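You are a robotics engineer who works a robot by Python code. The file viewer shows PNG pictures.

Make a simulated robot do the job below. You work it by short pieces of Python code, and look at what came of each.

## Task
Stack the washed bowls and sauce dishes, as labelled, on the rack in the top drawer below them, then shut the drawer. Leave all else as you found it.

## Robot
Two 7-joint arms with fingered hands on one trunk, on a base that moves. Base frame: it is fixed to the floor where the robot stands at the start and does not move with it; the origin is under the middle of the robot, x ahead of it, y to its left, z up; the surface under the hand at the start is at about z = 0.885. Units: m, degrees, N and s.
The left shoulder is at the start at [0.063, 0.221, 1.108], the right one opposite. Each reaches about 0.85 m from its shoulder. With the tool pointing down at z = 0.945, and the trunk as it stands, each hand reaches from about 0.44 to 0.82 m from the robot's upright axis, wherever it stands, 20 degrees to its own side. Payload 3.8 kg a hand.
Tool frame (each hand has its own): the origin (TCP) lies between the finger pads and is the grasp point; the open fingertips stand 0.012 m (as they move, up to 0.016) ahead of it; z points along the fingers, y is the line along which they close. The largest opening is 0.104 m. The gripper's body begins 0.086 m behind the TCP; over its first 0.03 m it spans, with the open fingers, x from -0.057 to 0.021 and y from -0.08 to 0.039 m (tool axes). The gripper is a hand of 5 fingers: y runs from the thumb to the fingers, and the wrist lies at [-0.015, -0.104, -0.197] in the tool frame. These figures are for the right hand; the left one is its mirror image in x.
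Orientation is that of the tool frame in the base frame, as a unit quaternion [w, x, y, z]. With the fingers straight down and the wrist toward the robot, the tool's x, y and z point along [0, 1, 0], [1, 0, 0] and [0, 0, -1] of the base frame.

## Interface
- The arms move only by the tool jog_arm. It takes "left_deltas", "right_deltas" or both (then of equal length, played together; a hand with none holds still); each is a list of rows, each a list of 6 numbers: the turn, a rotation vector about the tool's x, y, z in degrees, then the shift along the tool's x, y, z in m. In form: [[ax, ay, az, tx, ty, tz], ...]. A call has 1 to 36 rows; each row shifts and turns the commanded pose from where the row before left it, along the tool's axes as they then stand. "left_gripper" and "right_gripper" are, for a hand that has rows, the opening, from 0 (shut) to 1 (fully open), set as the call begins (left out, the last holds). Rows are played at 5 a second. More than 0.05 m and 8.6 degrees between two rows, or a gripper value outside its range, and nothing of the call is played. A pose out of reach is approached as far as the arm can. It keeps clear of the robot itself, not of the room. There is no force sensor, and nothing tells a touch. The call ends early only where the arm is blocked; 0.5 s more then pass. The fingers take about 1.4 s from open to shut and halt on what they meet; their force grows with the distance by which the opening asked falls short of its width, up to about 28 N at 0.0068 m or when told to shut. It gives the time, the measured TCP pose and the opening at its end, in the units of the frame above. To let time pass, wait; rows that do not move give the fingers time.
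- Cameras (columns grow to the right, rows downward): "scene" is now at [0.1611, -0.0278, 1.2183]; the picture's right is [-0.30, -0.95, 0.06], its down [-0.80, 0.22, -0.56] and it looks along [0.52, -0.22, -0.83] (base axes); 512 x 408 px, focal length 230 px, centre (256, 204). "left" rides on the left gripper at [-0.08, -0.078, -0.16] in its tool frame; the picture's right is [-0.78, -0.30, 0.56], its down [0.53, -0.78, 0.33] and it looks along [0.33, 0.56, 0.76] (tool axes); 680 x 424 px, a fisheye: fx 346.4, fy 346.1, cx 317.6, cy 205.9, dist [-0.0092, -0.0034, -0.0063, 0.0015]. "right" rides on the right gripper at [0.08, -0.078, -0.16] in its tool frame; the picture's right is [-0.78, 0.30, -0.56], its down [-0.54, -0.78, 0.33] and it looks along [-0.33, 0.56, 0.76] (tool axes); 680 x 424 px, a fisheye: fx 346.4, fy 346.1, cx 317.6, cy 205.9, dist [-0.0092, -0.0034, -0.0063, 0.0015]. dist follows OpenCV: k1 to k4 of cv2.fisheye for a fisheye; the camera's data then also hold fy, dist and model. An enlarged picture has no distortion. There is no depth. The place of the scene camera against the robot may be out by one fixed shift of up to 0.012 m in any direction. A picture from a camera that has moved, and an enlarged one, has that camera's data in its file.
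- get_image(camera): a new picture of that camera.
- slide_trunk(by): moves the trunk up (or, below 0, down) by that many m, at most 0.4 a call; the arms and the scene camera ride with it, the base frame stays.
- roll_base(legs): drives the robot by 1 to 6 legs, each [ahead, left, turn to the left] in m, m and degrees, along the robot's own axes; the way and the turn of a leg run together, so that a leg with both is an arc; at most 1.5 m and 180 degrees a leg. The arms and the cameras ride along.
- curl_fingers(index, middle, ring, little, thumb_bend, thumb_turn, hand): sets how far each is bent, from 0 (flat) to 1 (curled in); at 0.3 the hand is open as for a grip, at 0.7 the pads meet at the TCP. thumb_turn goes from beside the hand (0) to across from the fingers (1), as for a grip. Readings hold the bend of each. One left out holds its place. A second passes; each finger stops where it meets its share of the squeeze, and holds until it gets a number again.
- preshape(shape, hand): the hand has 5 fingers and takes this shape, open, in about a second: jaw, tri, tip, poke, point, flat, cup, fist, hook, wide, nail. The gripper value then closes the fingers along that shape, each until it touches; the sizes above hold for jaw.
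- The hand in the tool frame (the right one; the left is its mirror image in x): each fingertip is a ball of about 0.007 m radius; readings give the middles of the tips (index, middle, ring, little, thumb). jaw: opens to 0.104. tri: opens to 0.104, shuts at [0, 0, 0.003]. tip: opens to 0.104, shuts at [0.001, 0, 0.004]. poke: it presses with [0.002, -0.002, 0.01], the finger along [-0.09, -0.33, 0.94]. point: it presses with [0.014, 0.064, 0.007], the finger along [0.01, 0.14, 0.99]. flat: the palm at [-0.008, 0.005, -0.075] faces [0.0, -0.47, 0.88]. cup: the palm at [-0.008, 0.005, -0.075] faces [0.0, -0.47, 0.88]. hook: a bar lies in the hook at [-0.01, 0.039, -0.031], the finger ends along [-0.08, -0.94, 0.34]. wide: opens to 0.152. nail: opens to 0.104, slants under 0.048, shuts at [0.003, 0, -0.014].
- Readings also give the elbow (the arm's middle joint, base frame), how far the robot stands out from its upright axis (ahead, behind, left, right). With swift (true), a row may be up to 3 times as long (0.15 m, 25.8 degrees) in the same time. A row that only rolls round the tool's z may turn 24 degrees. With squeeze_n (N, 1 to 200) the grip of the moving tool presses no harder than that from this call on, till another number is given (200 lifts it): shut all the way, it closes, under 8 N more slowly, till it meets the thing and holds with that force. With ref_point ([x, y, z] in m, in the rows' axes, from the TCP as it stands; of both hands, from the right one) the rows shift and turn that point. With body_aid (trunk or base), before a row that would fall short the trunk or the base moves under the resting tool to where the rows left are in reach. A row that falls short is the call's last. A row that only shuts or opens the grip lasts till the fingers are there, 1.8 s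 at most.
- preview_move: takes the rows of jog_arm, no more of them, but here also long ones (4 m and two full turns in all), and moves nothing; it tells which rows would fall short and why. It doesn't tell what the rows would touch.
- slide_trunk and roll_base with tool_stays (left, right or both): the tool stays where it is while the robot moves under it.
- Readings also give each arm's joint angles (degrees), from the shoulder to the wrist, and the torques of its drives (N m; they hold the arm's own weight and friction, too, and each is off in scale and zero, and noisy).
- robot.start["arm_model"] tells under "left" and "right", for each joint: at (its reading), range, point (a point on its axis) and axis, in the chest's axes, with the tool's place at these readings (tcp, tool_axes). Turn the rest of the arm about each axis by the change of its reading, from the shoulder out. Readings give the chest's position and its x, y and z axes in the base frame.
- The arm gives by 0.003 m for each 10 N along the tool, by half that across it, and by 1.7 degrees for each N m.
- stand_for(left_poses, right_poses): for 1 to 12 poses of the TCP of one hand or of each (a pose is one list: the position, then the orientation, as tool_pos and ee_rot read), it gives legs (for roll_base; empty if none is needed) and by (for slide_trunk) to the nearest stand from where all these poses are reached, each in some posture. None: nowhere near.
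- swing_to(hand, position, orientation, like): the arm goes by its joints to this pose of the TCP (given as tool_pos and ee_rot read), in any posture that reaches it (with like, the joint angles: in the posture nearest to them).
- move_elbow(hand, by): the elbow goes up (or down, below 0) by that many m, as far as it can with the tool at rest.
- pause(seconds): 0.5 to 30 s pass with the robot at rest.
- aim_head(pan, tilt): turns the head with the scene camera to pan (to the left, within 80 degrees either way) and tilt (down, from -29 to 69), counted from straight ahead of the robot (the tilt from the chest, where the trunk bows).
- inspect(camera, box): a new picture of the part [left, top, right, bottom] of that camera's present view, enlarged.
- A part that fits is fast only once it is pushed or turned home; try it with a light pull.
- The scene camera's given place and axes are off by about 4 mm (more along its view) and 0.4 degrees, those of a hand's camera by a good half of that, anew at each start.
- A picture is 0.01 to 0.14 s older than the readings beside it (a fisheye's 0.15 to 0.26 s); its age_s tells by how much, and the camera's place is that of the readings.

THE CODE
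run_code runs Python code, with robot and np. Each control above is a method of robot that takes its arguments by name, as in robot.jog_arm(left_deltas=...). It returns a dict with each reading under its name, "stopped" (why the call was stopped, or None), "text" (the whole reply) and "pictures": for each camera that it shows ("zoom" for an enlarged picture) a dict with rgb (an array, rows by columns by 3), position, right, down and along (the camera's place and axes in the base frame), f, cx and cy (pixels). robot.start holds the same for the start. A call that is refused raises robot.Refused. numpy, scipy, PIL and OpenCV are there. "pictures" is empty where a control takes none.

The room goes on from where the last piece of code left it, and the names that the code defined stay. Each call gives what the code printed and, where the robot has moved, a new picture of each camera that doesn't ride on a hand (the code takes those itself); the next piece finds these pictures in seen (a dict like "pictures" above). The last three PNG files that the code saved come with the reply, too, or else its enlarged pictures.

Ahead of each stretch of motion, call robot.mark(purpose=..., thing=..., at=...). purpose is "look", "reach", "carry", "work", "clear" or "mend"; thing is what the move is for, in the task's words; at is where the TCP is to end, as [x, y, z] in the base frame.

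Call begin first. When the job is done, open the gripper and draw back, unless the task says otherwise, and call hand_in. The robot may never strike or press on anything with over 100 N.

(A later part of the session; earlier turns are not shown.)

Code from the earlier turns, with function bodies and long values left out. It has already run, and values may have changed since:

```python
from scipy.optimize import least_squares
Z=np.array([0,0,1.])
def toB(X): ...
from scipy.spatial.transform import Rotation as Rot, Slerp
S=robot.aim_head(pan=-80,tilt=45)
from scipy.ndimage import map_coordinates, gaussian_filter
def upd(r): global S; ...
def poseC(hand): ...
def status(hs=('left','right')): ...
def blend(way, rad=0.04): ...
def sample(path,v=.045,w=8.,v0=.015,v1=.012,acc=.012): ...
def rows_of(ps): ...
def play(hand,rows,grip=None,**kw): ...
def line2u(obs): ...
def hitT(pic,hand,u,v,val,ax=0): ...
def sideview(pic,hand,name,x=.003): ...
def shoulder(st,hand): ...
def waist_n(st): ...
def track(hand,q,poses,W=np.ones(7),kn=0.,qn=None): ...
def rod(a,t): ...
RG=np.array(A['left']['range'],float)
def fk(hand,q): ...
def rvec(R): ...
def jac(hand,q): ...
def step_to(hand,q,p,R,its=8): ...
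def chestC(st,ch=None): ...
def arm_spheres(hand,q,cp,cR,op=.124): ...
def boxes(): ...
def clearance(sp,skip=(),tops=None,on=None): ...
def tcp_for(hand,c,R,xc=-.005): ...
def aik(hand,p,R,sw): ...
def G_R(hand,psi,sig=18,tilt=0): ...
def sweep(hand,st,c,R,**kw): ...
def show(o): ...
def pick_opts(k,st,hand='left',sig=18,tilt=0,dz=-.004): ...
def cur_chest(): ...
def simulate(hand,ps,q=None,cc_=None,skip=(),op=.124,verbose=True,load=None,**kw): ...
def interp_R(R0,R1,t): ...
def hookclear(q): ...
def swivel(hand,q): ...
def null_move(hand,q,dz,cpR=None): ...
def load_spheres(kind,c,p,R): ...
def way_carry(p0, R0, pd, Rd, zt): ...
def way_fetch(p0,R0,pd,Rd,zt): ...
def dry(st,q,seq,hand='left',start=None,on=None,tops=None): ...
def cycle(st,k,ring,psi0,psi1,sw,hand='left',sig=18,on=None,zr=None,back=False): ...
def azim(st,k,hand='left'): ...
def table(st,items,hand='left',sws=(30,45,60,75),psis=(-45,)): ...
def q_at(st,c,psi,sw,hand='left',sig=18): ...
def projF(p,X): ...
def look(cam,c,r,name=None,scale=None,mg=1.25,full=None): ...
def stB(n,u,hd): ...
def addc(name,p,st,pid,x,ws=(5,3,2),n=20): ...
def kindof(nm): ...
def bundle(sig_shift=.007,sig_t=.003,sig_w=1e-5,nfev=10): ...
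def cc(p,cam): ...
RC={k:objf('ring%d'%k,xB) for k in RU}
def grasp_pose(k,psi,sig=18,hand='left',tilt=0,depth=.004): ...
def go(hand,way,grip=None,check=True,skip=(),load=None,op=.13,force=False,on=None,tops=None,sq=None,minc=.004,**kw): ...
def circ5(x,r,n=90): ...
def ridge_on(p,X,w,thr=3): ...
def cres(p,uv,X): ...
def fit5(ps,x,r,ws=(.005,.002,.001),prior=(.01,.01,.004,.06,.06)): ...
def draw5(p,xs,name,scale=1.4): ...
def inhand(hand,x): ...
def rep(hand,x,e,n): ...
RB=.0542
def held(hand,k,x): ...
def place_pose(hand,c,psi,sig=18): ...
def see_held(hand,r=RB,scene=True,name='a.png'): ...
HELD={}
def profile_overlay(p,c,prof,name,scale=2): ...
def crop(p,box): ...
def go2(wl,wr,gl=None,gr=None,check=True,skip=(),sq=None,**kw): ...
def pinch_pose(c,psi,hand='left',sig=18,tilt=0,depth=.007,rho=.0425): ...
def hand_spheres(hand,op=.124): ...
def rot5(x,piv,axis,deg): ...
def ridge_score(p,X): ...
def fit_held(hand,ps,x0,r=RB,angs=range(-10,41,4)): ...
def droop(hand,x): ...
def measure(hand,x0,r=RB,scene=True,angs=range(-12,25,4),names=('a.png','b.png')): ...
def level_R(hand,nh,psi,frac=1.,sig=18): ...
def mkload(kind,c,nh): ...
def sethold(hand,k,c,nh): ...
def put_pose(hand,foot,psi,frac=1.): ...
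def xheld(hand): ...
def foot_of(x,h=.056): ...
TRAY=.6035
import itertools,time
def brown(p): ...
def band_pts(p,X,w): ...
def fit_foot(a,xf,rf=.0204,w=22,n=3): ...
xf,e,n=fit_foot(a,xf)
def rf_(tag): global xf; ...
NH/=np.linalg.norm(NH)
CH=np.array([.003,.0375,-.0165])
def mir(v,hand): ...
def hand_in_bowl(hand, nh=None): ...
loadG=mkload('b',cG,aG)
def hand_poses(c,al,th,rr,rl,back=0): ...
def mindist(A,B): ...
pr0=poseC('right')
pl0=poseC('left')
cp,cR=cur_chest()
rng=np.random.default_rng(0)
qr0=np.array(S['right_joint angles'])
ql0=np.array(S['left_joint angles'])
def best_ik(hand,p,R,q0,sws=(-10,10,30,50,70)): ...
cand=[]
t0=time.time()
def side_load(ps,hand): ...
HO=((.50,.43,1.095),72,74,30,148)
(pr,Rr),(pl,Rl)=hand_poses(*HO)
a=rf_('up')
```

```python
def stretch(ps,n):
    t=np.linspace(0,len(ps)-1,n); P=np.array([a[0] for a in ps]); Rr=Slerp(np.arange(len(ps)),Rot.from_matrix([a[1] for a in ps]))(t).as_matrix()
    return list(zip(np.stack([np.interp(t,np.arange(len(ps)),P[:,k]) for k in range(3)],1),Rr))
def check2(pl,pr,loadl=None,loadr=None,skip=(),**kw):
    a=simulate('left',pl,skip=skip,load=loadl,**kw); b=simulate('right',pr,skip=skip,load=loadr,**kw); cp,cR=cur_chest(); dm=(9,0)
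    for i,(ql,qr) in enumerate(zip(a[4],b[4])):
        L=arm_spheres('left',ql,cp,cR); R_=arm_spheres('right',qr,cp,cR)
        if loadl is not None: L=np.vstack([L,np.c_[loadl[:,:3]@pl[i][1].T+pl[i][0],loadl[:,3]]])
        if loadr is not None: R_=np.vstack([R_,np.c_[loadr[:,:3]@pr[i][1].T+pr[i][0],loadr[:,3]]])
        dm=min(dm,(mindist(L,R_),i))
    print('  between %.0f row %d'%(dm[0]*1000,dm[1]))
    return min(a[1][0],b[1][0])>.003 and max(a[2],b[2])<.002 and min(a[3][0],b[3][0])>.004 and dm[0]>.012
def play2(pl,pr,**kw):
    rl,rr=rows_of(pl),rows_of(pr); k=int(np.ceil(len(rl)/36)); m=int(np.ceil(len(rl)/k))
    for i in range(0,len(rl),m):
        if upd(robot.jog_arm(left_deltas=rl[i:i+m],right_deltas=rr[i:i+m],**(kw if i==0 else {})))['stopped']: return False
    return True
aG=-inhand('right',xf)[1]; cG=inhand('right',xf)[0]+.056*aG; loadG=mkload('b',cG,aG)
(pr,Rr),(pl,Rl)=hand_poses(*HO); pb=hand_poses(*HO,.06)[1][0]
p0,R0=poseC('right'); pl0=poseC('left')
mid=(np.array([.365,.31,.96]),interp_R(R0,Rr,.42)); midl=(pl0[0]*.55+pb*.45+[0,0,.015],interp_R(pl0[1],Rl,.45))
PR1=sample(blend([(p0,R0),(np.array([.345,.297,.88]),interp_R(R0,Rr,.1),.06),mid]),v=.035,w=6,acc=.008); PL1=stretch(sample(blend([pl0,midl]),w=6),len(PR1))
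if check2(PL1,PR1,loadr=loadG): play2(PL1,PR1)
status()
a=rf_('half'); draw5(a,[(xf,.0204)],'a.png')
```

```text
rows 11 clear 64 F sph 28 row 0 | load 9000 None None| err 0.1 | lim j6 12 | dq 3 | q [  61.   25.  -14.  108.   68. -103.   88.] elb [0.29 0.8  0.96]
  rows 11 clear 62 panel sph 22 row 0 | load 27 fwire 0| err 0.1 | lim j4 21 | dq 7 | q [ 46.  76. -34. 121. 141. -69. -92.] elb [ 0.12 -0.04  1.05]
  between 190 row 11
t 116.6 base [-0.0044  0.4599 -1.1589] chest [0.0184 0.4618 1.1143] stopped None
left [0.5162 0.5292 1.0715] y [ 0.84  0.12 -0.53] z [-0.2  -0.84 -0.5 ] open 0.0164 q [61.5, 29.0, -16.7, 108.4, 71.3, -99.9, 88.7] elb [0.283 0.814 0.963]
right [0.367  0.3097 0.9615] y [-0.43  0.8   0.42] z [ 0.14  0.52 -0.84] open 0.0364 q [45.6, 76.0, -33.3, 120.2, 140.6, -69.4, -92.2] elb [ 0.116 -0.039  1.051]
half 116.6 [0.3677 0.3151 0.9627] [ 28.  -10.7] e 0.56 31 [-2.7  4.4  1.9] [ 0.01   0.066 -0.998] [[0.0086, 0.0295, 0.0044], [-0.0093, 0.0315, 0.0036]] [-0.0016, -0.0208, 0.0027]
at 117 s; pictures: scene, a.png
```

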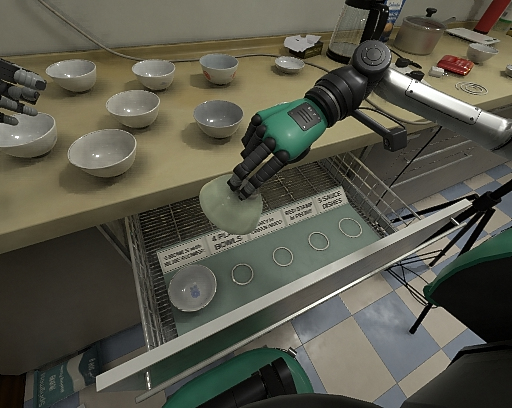

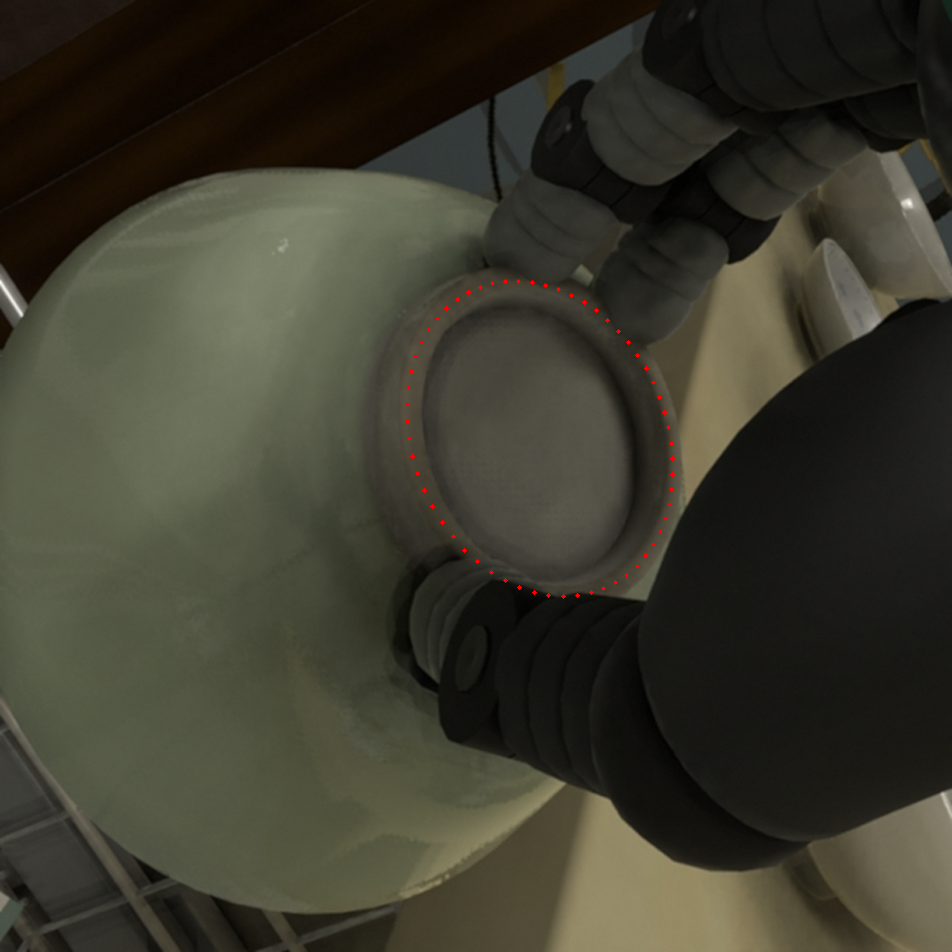

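```python
p0,R0=poseC('right'); pl0=poseC('left')
PR1=sample(blend([(p0,R0),(pr,Rr)]),v=.035,w=6,acc=.008,v1=.006); PL1=stretch(sample(blend([pl0,(pb,Rl)]),w=6),len(PR1))
if check2(PL1,PR1,loadr=loadG): play2(PL1,PR1)
status()
a=rf_('end'); draw5(a,[(xf,.0204)],'a.png')
p,R=poseC('right'); ax=R@aG; cw=p+R@cG
def x5(c,nw):
    axv=np.cross(Z,nw); s=np.linalg.norm(axv); return np.r_[c,(axv/max(s,1e-9)*np.arctan2(s,nw[2]))[:2]]
xg=x5(cw,ax)
L=look('left',cw,.06,mg=1.5); draw5(L,[(xg,RB)],'b.png')
b=look('scene',cw,.06,mg=1.5)
if b: draw5(b,[(xg,RB)],'c.png',2)
```

```text
rows 11 clear 55 F sph 35 row 5 | load 9000 None None| err 0.1 | lim j6 15 | dq 4 | q [ 42.  13.  -3. 115.  79. -83. 125.] elb [0.23 0.74 0.88]
  rows 11 clear 74 panel sph 3 row 10 | load 55 counter 1| err 0.1 | lim j5 8 | dq 4 | q [  50.   48.  -27.  103.  156.  -58. -102.] elb [0.2  0.03 0.97]
  between 26 row 11
t 119.2 base [-0.0044  0.4599 -1.1589] chest [0.0167 0.4618 1.1154] stopped None
left [0.5046 0.4807 1.1144] y [ 0.44 -0.31 -0.84] z [ 0.01 -0.94  0.35] open 0.0164 q [41.0, 13.2, -3.3, 115.5, 78.8, -82.7, 124.5] elb [0.232 0.746 0.876]
right [0.48  0.375 1.108] y [-0.4   0.39  0.83] z [ 0.3   0.91 -0.28] open 0.0361 q [43.9, 38.5, -15.8, 103.2, 142.4, -62.5, -92.3] elb [0.201 0.063 0.926]
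end 119.2 [0.482  0.3838 1.1126] [ 68.  -26.4] e 0.56 24 [-2.7  6.4  7.3] [ 0.039  0.039 -0.998] [[0.0086, 0.0295, 0.0044], [-0.0093, 0.0315, 0.0036]] [-0.0001, -0.0218, 0.0028]
at 119 s; pictures: scene, a.png, b.png, c.png
```

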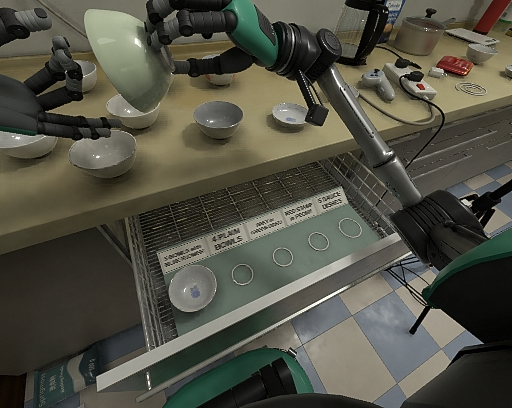

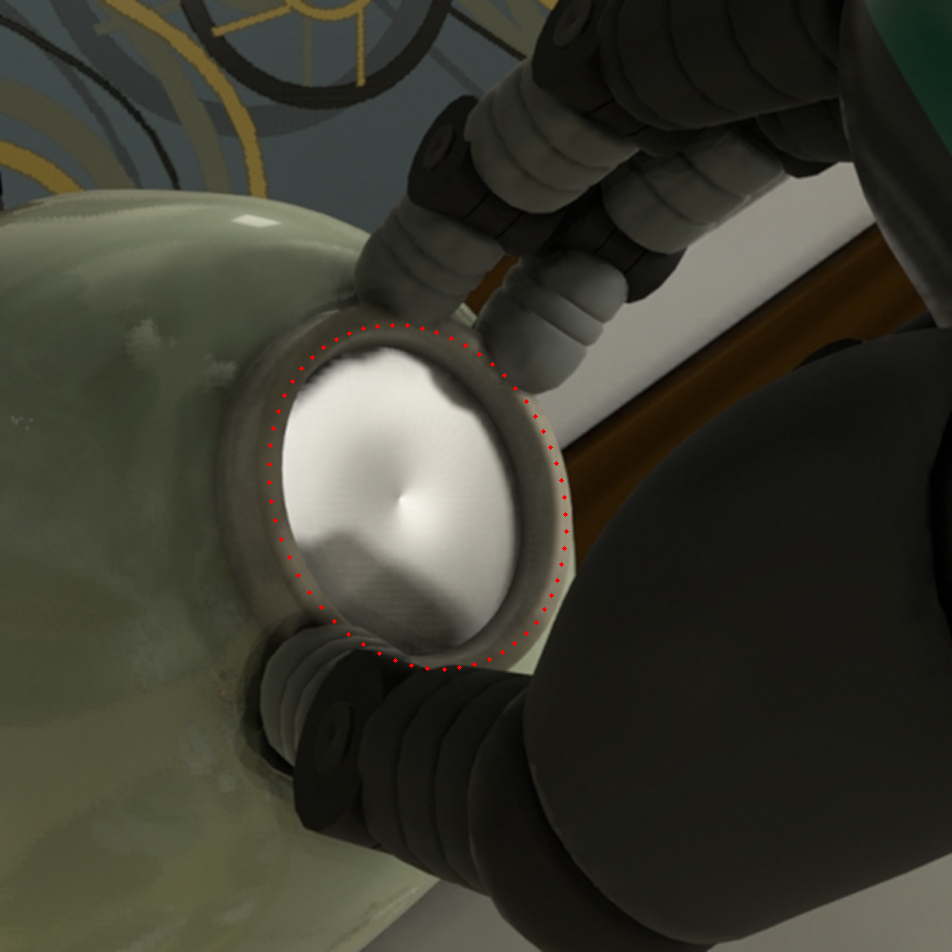

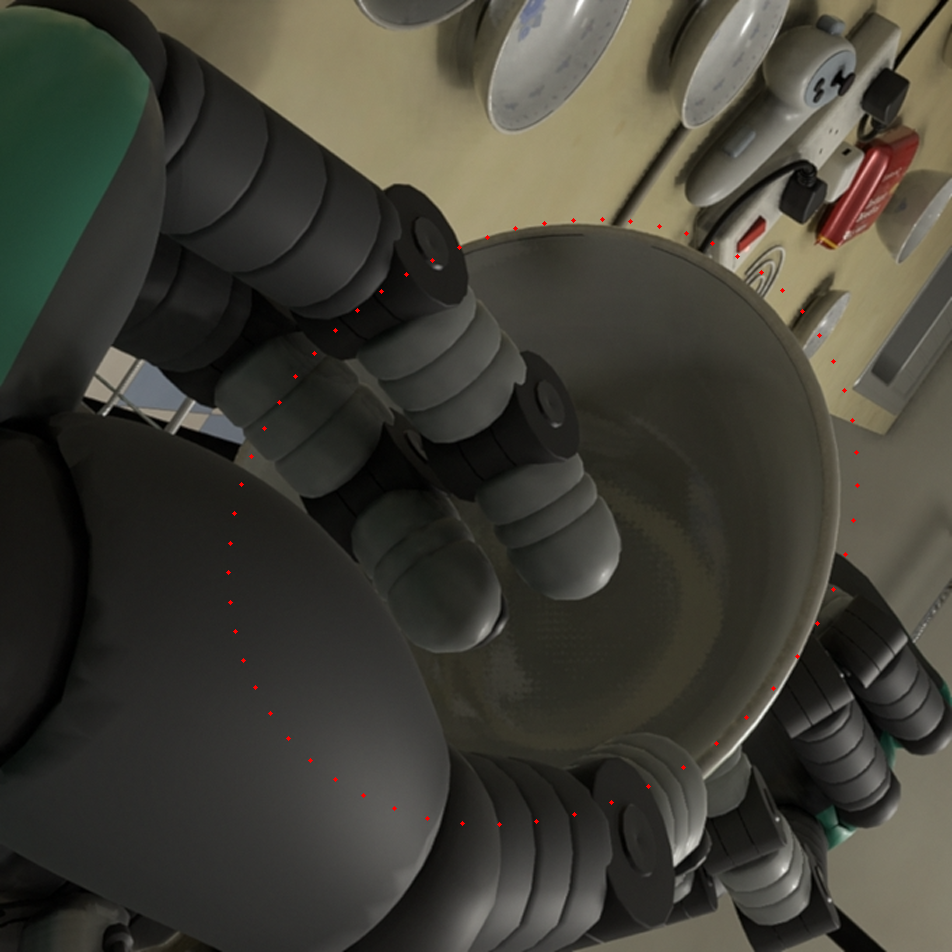

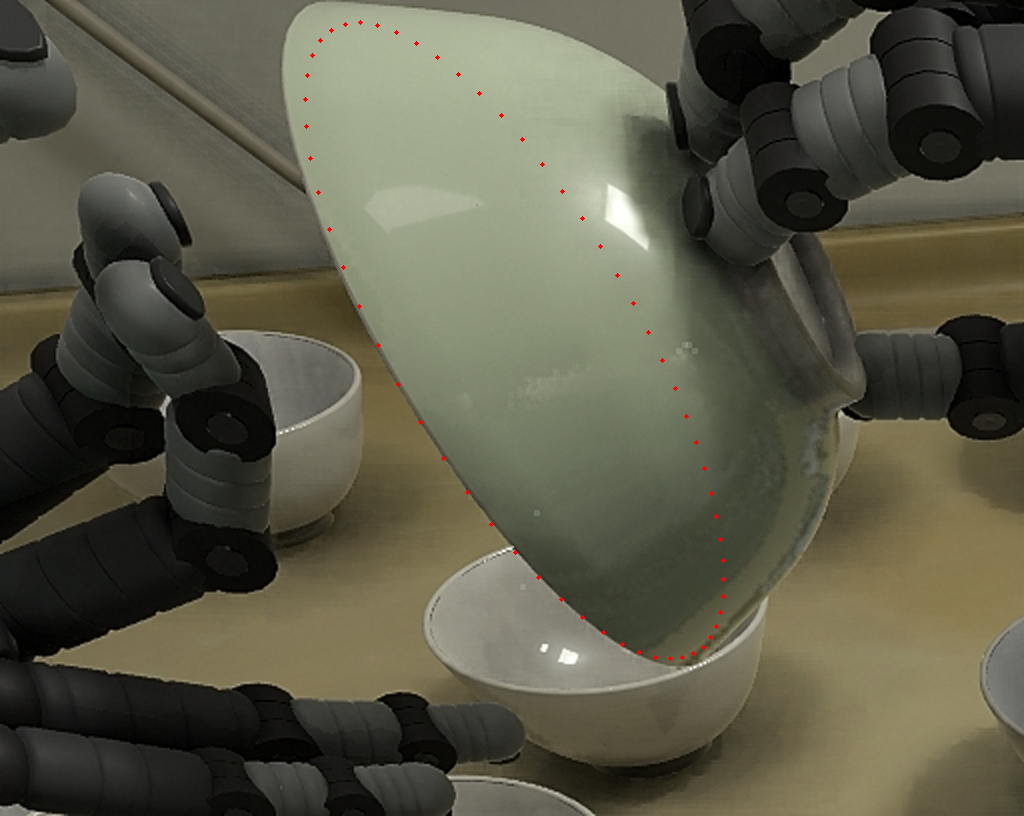

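```python
def edge_pts(p,pts,w=8):
    # snap hand-picked points to the strongest edge across the curve
    g=gaussian_filter(np.asarray(p['rgb'],float),(1,1,0)); pts=np.array(pts,float); T=np.gradient(pts,axis=0); T/=np.linalg.norm(T,axis=1)[:,None]; out=[]
    for q,t in zip(pts,T):
        nv=np.array([t[1],-t[0]]); ts=np.arange(-w,w+.01,.25)
        v=np.stack([map_coordinates(g[...,k],[q[1]+ts*nv[1]-.5,q[0]+ts*nv[0]-.5],order=1,mode='nearest') for k in range(3)],1)
        d=np.linalg.norm(np.gradient(v,axis=0),axis=1); out.append(q+ts[d.argmax()]*nv)
    return np.array(out)
uL=edge_pts(L,np.array([(500,238),(560,226),(620,226),(680,241),(742,279),(794,340),(825,413),(838,490),(832,572),(809,651),(771,714),(730,762)])/1.4,4)
uS=edge_pts(b,np.array([(286,40),(283,75),(290,125),(305,195),(335,262),(378,350),(425,425),(470,490),(520,548),(570,603),(620,645),(660,663)])/2,4)
foot=p+R@np.array([-.002,.0045,.003])
def rs(y,wS=1):
    nw=Rot.from_rotvec([y[3],y[4],0]).apply(Z)
    return np.concatenate([cres(L,uL,circ5(y,.0556,240)),wS*cres(b,uS,circ5(np.r_[y[:3]+y[5:8],y[3:5]],.0553,240)),y[5:8]/.002,(y[:3]-nw*.056-foot)/.002])
s=least_squares(rs,np.r_[xg,0,0,0],loss='soft_l1',x_scale=[.001]*3+[.02]*2+[.001]*3); xg2=s.x[:5]
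print(xg[:3],np.degrees(xg[3:]),'->',xg2[:3],np.degrees(xg2[3:]),s.x[5:],np.round(s.fun,1))
print('right',inhand('right',xg2),'left',inhand('left',xg2))
draw5(L,[(xg2,.0556)],'b.png'); draw5(b,[(np.r_[xg2[:3]+s.x[5:8],xg2[3:]],.0553)],'c.png',2)
```

```text
[0.4987 0.4286 1.093 ] [-102.1151   36.99  ] -> [0.4932 0.4307 1.0927] [-105.1278   28.3563] [0.0006 0.0005 0.0022] [ 0.2  0.2 -0.8  0.3  0.8 -1.2 -0.3  1.7 -0.1  0.   0.1 -0.1  0.3 -0.1 -0.3  0.2 -0.2 -0.5 -0.7  1.4  0.9  0.2 -0.3 -0.2  0.3  0.2  1.1 -0.7  0.1 -0.5]
right (array([0.0034, 0.0035, 0.059 ]), array([ 0.0655, -0.0154,  0.9977])) left (array([0.0272, 0.0288, 0.0391]), array([-0.2337,  0.095 , -0.9677]))
at 119 s; pictures: b.png, c.png
```

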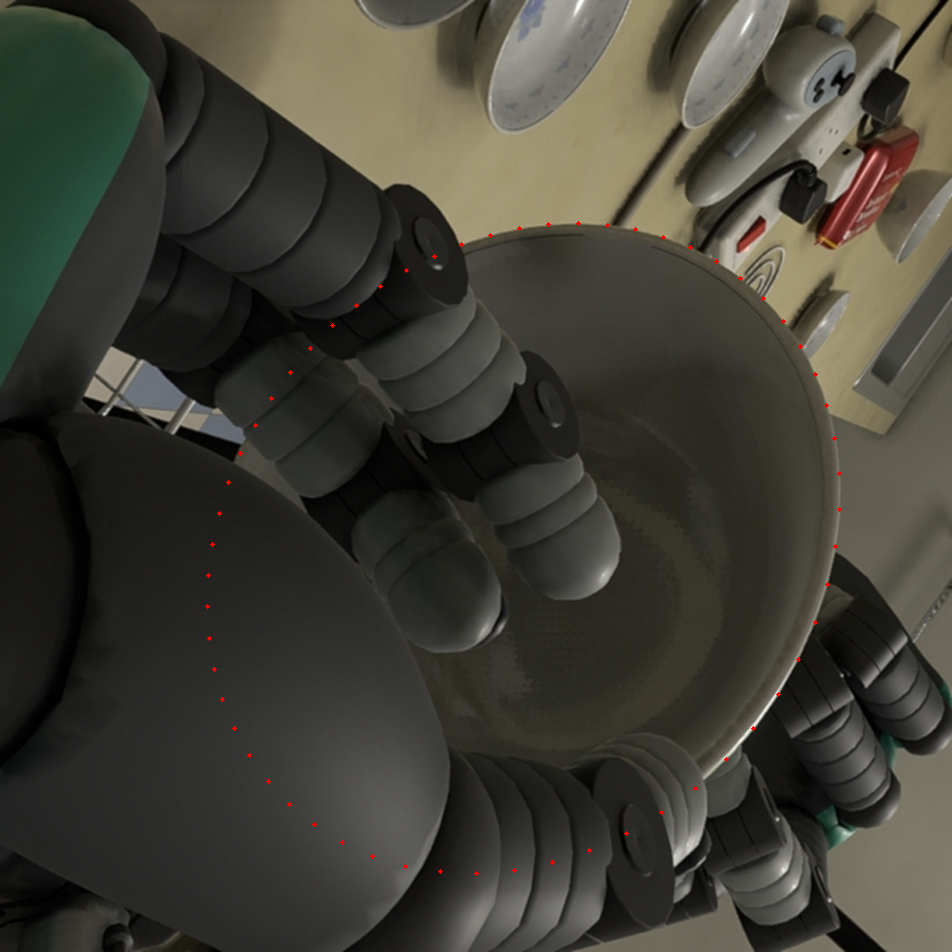

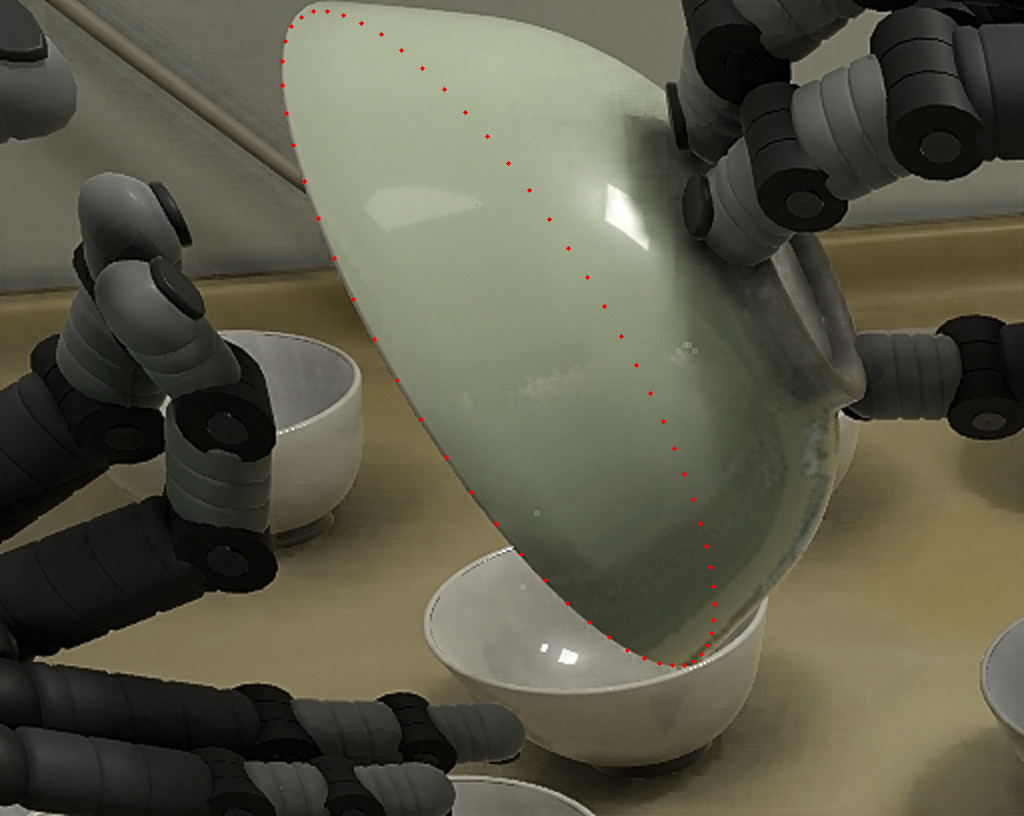

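```python
def to_inhand(hand,x,ch,nh):
    # pose nearest to the present one in which the rim has the given place in the hand
    p,R=poseC(hand); nw=Rot.from_rotvec([x[3],x[4],0]).apply(Z); a=R@nh; ax=np.cross(a,nw); s=np.linalg.norm(ax)
    R2=Rot.from_rotvec(ax/max(s,1e-9)*np.arcsin(s)).as_matrix()@R; return x[:3]-R2@ch,R2,nw
nh=np.array([-.29,.10,-.952]); nh/=np.linalg.norm(nh)
pt,Rt,nw=to_inhand('left',xg2,np.array([.003,.0345,-.0155]),nh)
robot.mark(purpose='mend',thing='green-sided bowl',at=list(map(float,toB(pt))))
ok=go('left',[(pt+nw*.028,Rt,.012),(pt,Rt)],v=.018,acc=.006,v1=.005)
status(['left'])
L=look('left',xg2[:3],.06,mg=1.4); draw5(L,[(xg2,.0556)],'b.png')
b=look('scene',xg2[:3]+[0,0,.02],.06,mg=1.5); draw5(b,[(np.r_[xg2[:3]+s.x[5:8],xg2[3:]],.0553)],'c.png',2)
print(inhand('left',xg2))
```

```text
rows 6 clear 64 F sph 35 row 0 | load 9000 None None| err 0.1 | lim j4 22 | dq 3 | q [ 41.   9. -11. 122.  69. -79. 135.] elb [0.23 0.72 0.87]
t 120.7 base [-0.0044  0.4599 -1.1589] chest [0.0165 0.4618 1.1156] stopped None
left [0.4817 0.426  1.1289] y [ 0.45 -0.3  -0.84] z [ 0.06 -0.93  0.37] open 0.0164 q [42.0, 13.1, -12.7, 122.3, 70.5, -75.6, 136.4] elb [0.238 0.737 0.881]
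(array([ 0.0031,  0.0342, -0.0169]), array([-0.2859,  0.1056, -0.9524]))
at 121 s; pictures: scene, b.png, c.png
```

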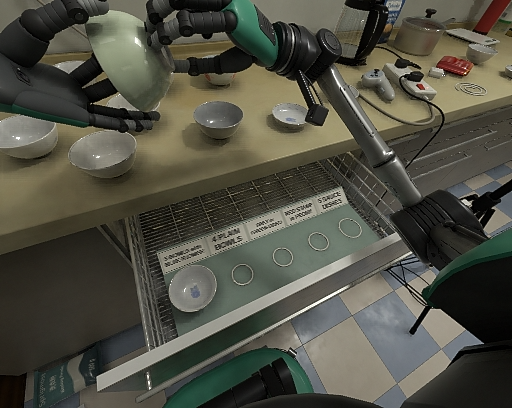

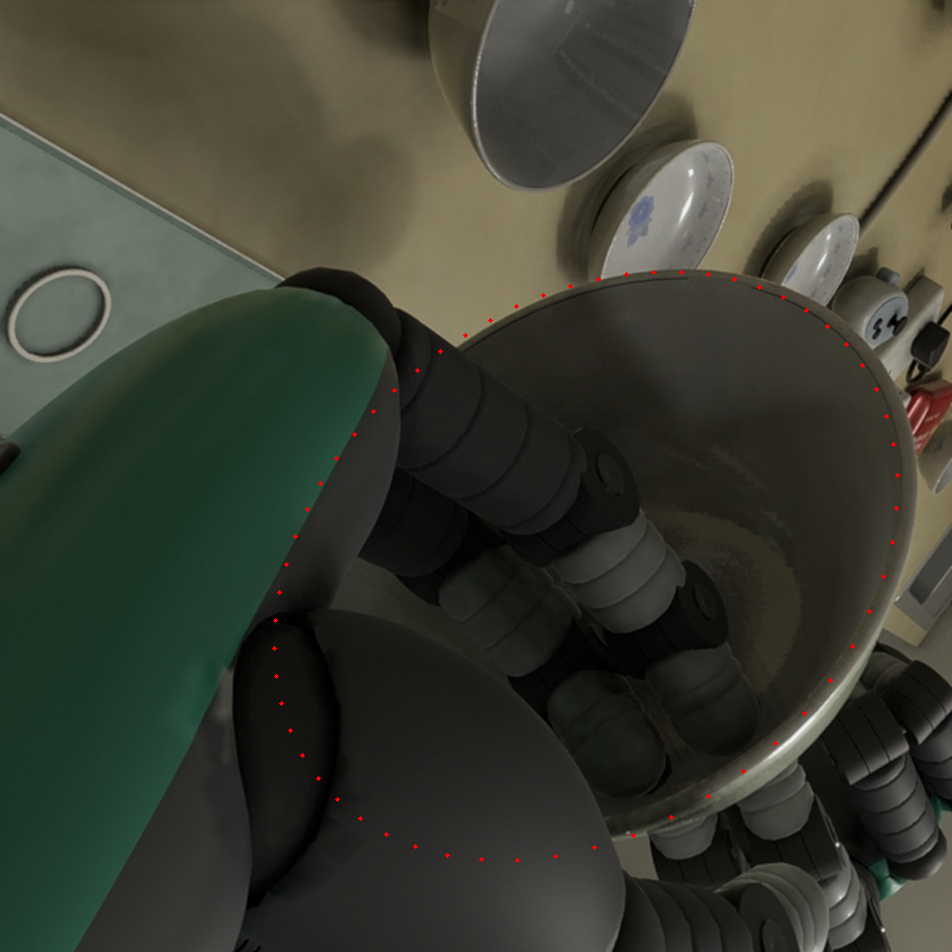

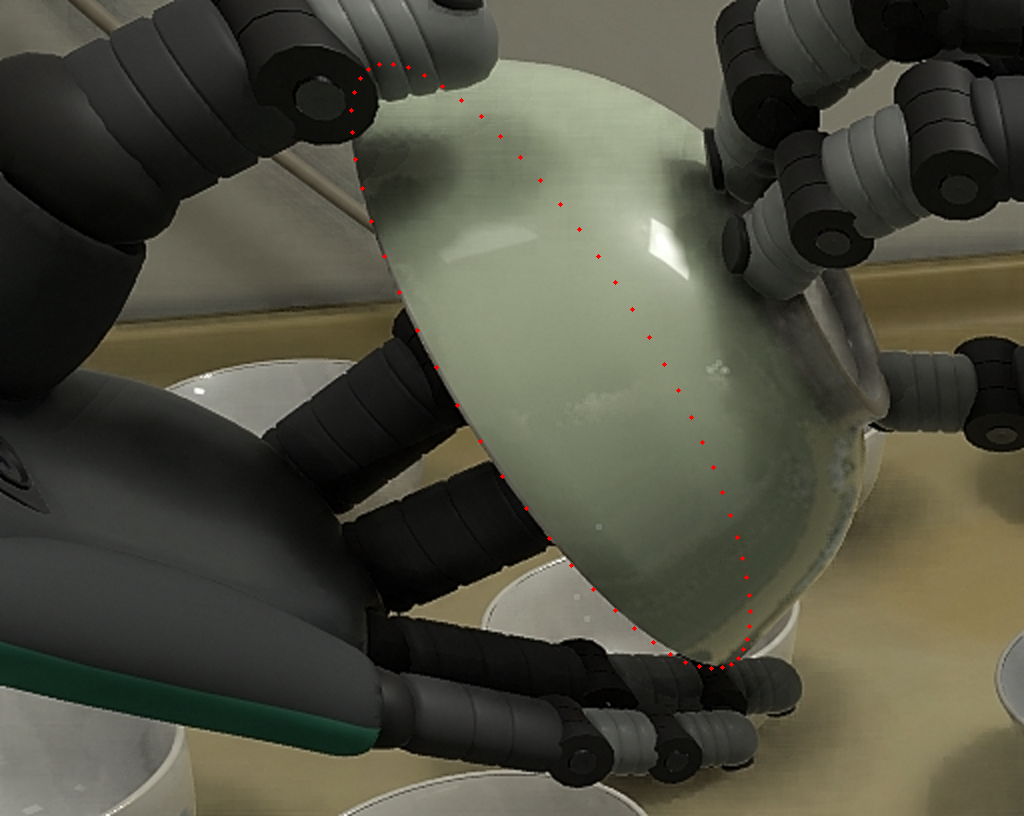

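```python
uL=edge_pts(L,np.array([(480,338),(540,301),(600,279),(660,270),(720,272),(780,287),(835,317),(880,362),(905,415),(916,480),(912,550),(895,612)])/1.4,5)
def rs(y): return np.concatenate([cres(L,uL,circ5(y,.0556,240)),(y-xg2)/[.002,.002,.002,.03,.03]])
s2=least_squares(rs,xg2,loss='soft_l1',x_scale=[.001]*3+[.02]*2); xg3=s2.x; print(np.round(s2.fun,1)); c,nr=inhand('left',xg3); print(c,nr)
def tipinfo(hand,c,nr):
    for nm,t in zip('imrlt',S[hand+'_fingertips']):
        d=np.array(t)-c; h=d@nr; print(nm,'h %.1f r %.1f'%(h*1000,np.linalg.norm(d-h*nr)*1000),end=' | ')
    print()
tipinfo('left',c,nr); draw5(L,[(xg3,.0556)],'b.png')
```

```text
[-0.4 -0.1  0.3  0.1  0.4  0.3 -0.7 -0.1 -1.2  0.8  1.2 -0.9  1.1  0.1  1.1 -0.1  0.4]
[ 0.0002  0.0333 -0.0162] [-0.2863  0.1138 -0.9514]
i h -15.6 r 36.9 | m h -15.5 r 36.3 | r h 5.5 r 72.0 | l h 9.5 r 70.5 | t h -25.5 r 64.8 |
at 121 s; pictures: b.png
```

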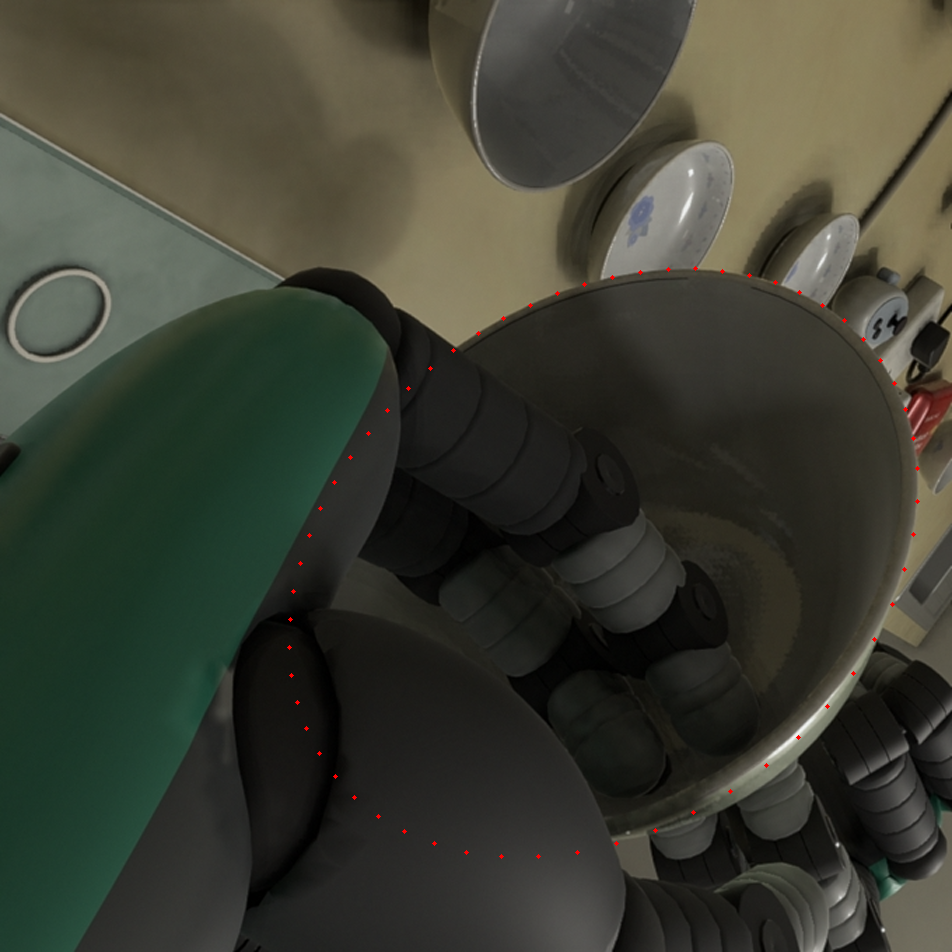

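```python
play('left',[[0,0,0,-.001,-.003,0]])
upd(robot.curl_fingers(hand='left',index=.775,middle=.785,thumb_bend=.8)); print(S['time'],S['left_bend'],S['left_fingertips'],S['right_fingertips'])
L=look('left',xg3[:3],.06,mg=1.4); draw5(L,[(xg3,.0556)],'b.png')
b=look('scene',xg2[:3]+[0,0,.02],.06,mg=1.5); draw5(b,[(np.r_[xg2[:3]+s.x[5:8],xg2[3:]],.0553)],'c.png',2)
```

```text
122.5 [0.76, 0.76, 0.0, 0.01, 0.67, 1.0] [[-0.0045, -0.0038, -0.0058], [0.0096, -0.0022, -0.009], [0.0334, 0.0969, -0.0244], [0.053, 0.0762, -0.0369], [0.0003, -0.0153, 0.0031]] [[0.0085, 0.029, 0.0037], [-0.0098, 0.0295, 0.0038], [-0.0248, -0.0032, -0.0661], [-0.0366, -0.0065, -0.0708], [0.0006, -0.0219, 0.0035]]
at 123 s; pictures: scene, b.png, c.png
```

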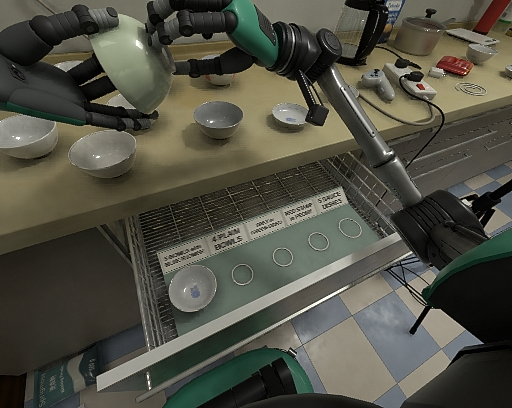

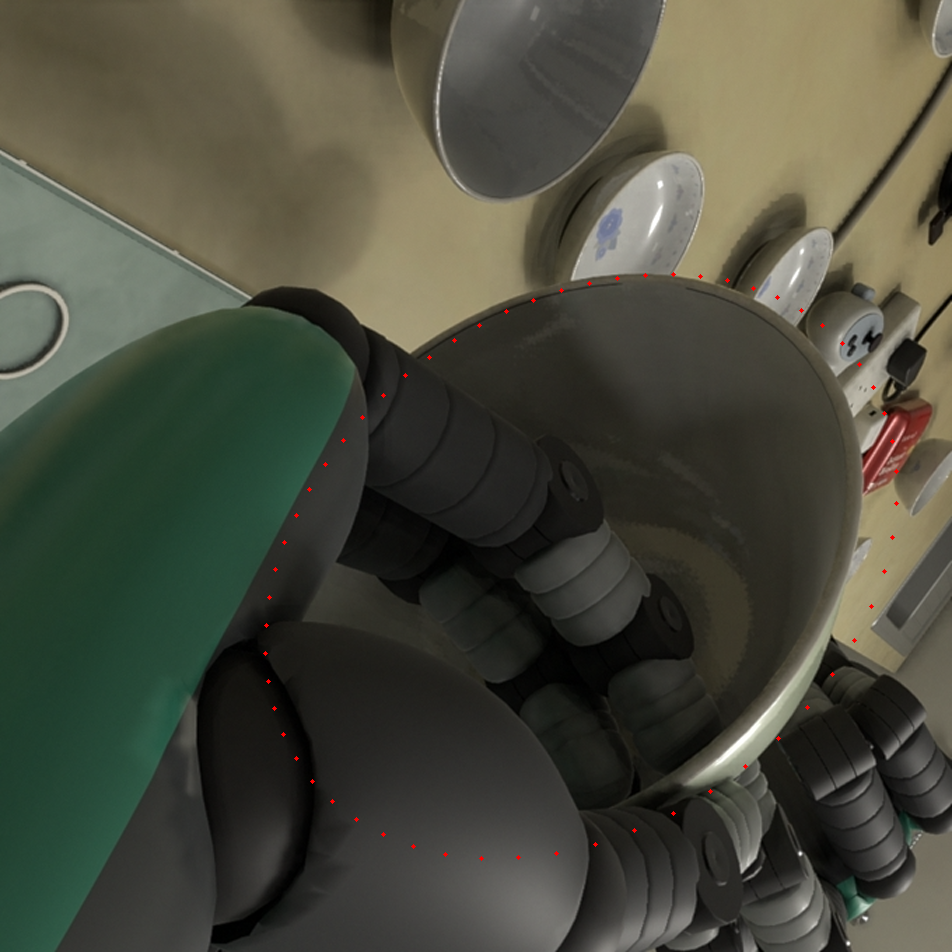

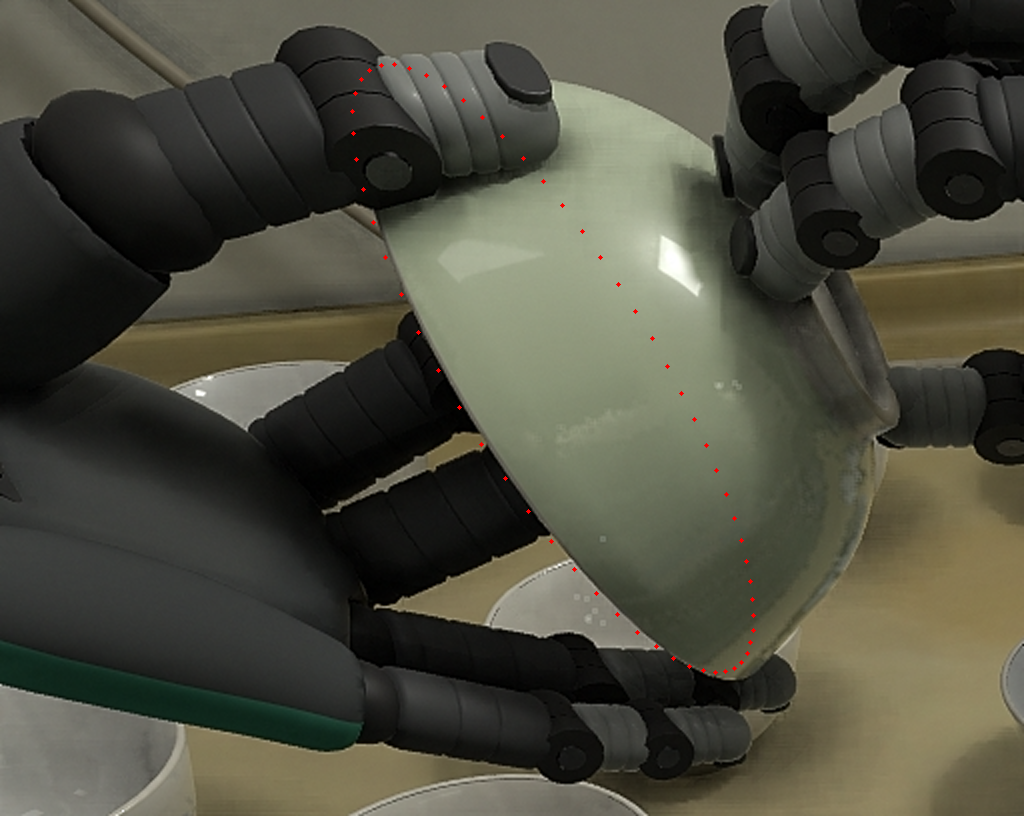

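```python
p,R=poseC('right')
robot.mark(purpose='clear',thing='green-sided bowl',at=list(map(float,toB(p-R[:,2]*.04))))
play('right',[[0]*6,[0,0,0,0,0,-.003],[0,0,0,0,0,-.012],[0,0,0,0,0,-.015],[0,0,0,0,0,-.01]],grip=.55)
print(S['time'],S['left_bend'],S['left_fingertips'],S['right_opening'])
L=look('left',xg3[:3],.06,mg=1.4); draw5(L,[(xg3,.0556)],'b.png')
b=look('scene',xg2[:3]+[0,0,.02],.06,mg=1.5); draw5(b,[(np.r_[xg2[:3]+s.x[5:8],xg2[3:]],.0553)],'c.png',2)
```

```text
124.7 [0.76, 0.78, 0.0, 0.01, 0.67, 1.0] [[-0.0044, -0.0044, -0.007], [0.0099, -0.004, -0.0121], [0.0334, 0.0969, -0.0244], [0.053, 0.0762, -0.0369], [0.0008, -0.0145, 0.0043]] 0.0573
at 125 s; pictures: scene, b.png, c.png
```

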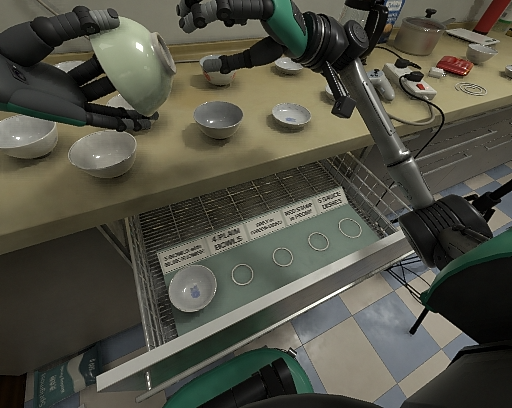

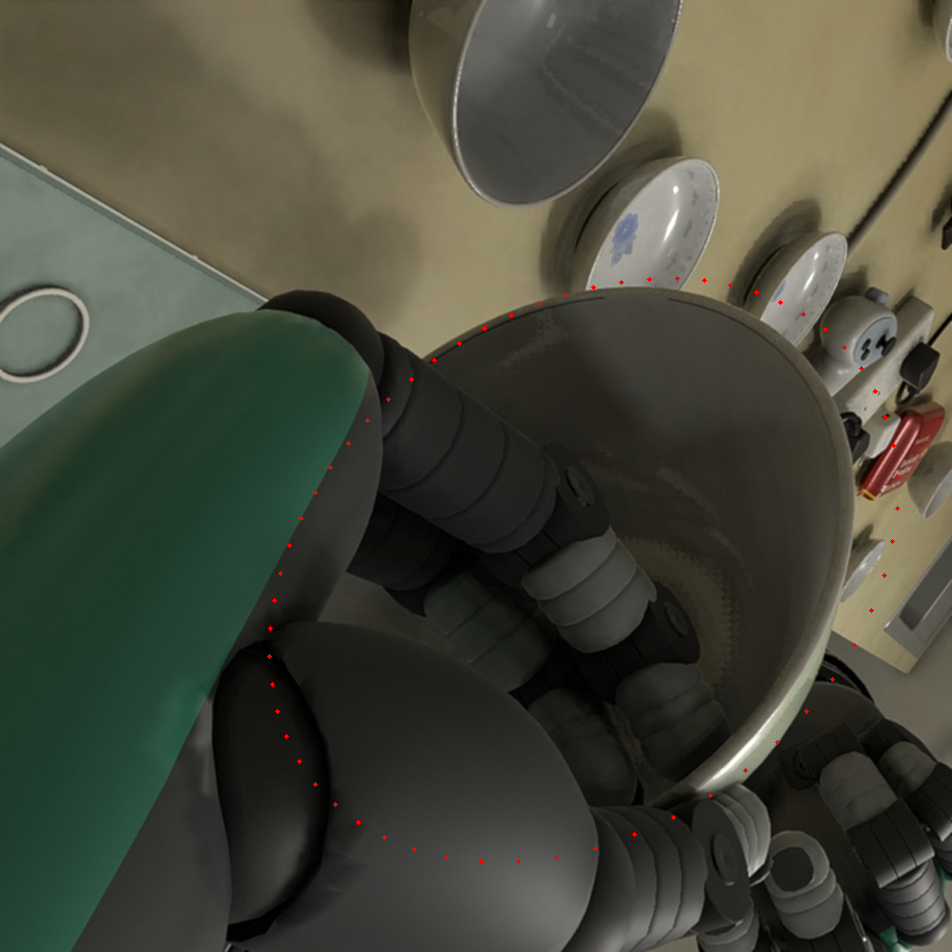

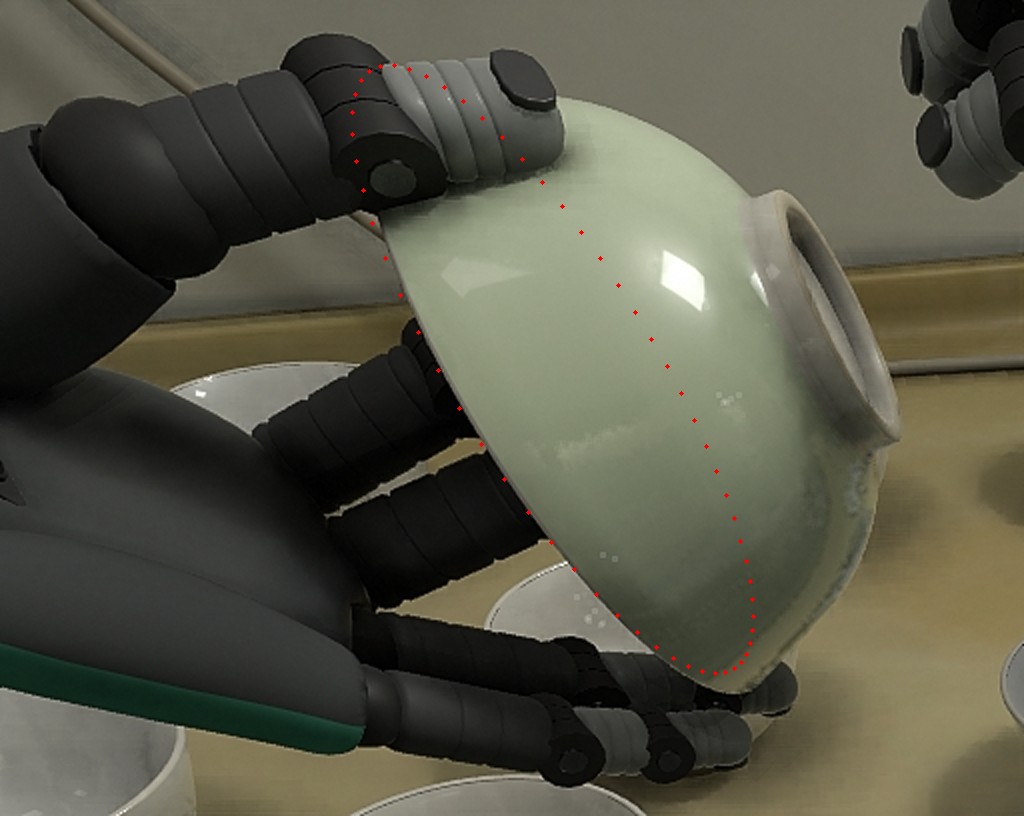

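```python
uL=edge_pts(L,np.array([(450,348),(510,314),(570,294),(630,288),(690,293),(750,314),(800,350),(835,400),(851,460),(853,520),(846,580),(833,630)])/1.4,5)
def rs(y): return np.concatenate([cres(L,uL,circ5(y,.0556,240)),(y-xg3)/[.004,.004,.004,.06,.06]])
s2=least_squares(rs,xg3,loss='soft_l1',x_scale=[.001]*3+[.02]*2); xg4=s2.x; print(np.round(s2.fun,1)); c,nr=inhand('left',xg4); print(c,nr); tipinfo('left',c,nr)
sethold('left','G',c,nr)
p0,R0=poseC('left'); pr0=poseC('right')
PARK_R=(np.array([.52,-.04,1.07]),level_R('right',mir(NH,'right'),10))
for psm,psd in ((40,-65),(20,-65),(0,-65),(20,-72),(20,-58)):
    pd,Rd=put_pose('left',[*RC[3][:2],TRAY+.06],psd); pe=pd-[0,0,.06]
    Rm=level_R('left',HELD['left']['n'],psm); Rm2=interp_R(R0,Rm,.8)
    way=[(np.array([.47,.40,1.07]),Rm2,.06),(np.r_[pd[0]+.02,pd[1]+.03,1.0],level_R('left',HELD['left']['n'],psd+8),.08),(pd,Rd,0),(pe,Rd)]
    ps=sample(blend([(p0,R0)]+way),v=.04,w=7)
    print(psm,psd,'side %.2f'%side_load(ps,'left'),end=''); simulate('left',ps,load=HELD['left']['load'],skip=('tray',))
print(side_load([(p0,R0)],'left'))
```

```text
[-0.2 -0.3  4.8 -0.1 -0.2 -1.5  0.7 -0.5  0.4  2.9 -0.8 -0.3 -1.5  0.5 -0.6 -0.3 -1.2]
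[ 0.0068  0.0362 -0.0185] [-0.2519  0.0931 -0.9633]
i h -12.0 r 41.9 | m h -10.7 r 39.4 | r h 4.6 r 66.4 | l h 9.8 r 63.1 | t h -25.2 r 49.9 | 
40 -65 side 0.52  rows 36 clear 1 panel sph 17 row 35 | load 46 counter 28| err 0.1 | lim j6 3 | dq 7 | q [ 58.   3. -93.  76.  50. -33.  20.] elb [0.27 0.66 0.91]
20 -65 side 0.57  rows 35 clear 1 panel sph 17 row 34 | load 46 counter 27| err 0.1 | lim j6 11 | dq 7 | q [ 56.   3. -90.  76.  49. -34.  17.] elb [0.27 0.66 0.9 ]
0 -65 side 0.64  rows 33 clear 1 panel sph 17 row 32 | load 46 counter 25| err 0.1 | lim j6 18 | dq 6 | q [ 54.   3. -88.  76.  48. -36.  15.] elb [0.26 0.66 0.9 ]
20 -72 side 0.57  rows 35 clear 14 panel sph 17 row 34 | load 47 counter 27| err 0.1 | lim j6 12 | dq 8 | q [ 55.   2. -86.  73.  61. -37.  -2.] elb [0.26 0.66 0.9 ]
20 -58 side 0.57  rows 34 clear -11 panel sph 17 row 33 | load 47 counter 26| err 0.1 | lim j6 11 | dq 6 | q [ 57.   3. -93.  79.  36. -35.  36.] elb [0.27 0.66 0.9 ]
0.4768310330615303
at 125 s; pictures: none, as the robot has not moved
```

```python
psd=-73; pd,Rd=put_pose('left',[*RC[3][:2],TRAY+.06],psd)
Rm=level_R('left',HELD['left']['n'],22); Rm2=interp_R(R0,Rm,.8)
way=[(np.array([.47,.40,1.07]),Rm2,.06),(np.r_[pd[0]+.02,pd[1]+.03,1.0],level_R('left',HELD['left']['n'],psd+8),.08),(pd,Rd)]
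PL=sample(blend([(p0,R0)]+way),v=.04,w=7,v1=.008)
PR=sample(blend([pr0,(np.array([.48,.16,1.11]),interp_R(pr0[1],PARK_R[1],.3),.08),PARK_R]),v=.04,w=7)
print(len(PL),len(PR)); PR=PR+[PR[-1]]*(len(PL)-len(PR))
robot.mark(purpose='carry',thing='green-sided bowl',at=list(map(float,toB(pd-[0,0,.06]))))
if check2(PL,PR,loadl=HELD['left']['load']): play2(PL,PR)
status(); print(S['left_bend'])
x=measure('left',xheld('left'),angs=range(-4,13,4)); print('foot',foot_of(x)); tipinfo('left',*inhand('left',x))
```

```text
35 19
  rows 34 clear 42 panel sph 17 row 33 | load 47 counter 27| err 0.1 | lim j6 11 | dq 8 | q [ 58.   4. -84.  82.  60. -44.   4.] elb [0.28 0.67 0.91]
  rows 34 clear 45 panel sph 3 row 0 | load 9000 None None| err 0.1 | lim j5 17 | dq 6 | q [ -6. 106.  21.  73. 136. -63. -23.] elb [ 0.1  -0.04  1.19]
  between 36 row 0
t 132.0 base [-0.0044  0.4599 -1.1589] chest [0.0165 0.4615 1.1156] stopped None
left [0.3417 0.2174 0.6994] y [ 0.29 -0.95  0.09] z [-0.22 -0.16 -0.96] open 0.0016 q [59.8, 4.0, -85.1, 82.3, 60.5, -42.6, 5.6] elb [0.284 0.671 0.919]
right [ 0.5199 -0.0394  1.0698] y [0.98 0.18 0.13] z [ 0.07  0.32 -0.94] open 0.0572 q [-3.4, 105.9, 18.3, 73.9, 137.1, -62.6, -23.5] elb [ 0.095 -0.039  1.189]
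[0.76, 0.78, 0.0, 0.01, 0.68, 1.0]
rim [0.3614 0.1887 0.7174] tilt [4.7 1.7] in hand [  6.2  34.8 -17.1] [-0.248  0.177 -0.952] e 0.05 [38]
   hand cam: droop 5.0 side 0.3
rim [0.3618 0.1868 0.7164] tilt [4.1 1.4] in hand [  6.3  36.6 -15.9] [-0.252  0.166 -0.954] e 0.10 [49]
   scene: droop 4.3 side 0.1
foot [0.3597 0.1933 0.6616]
i h -14.4 r 39.7 | m h -11.7 r 37.7 | r h 11.2 r 67.3 | l h 14.6 r 63.9 | t h -28.1 r 46.9 |
at 132 s; pictures: scene, a.png, b.png
```

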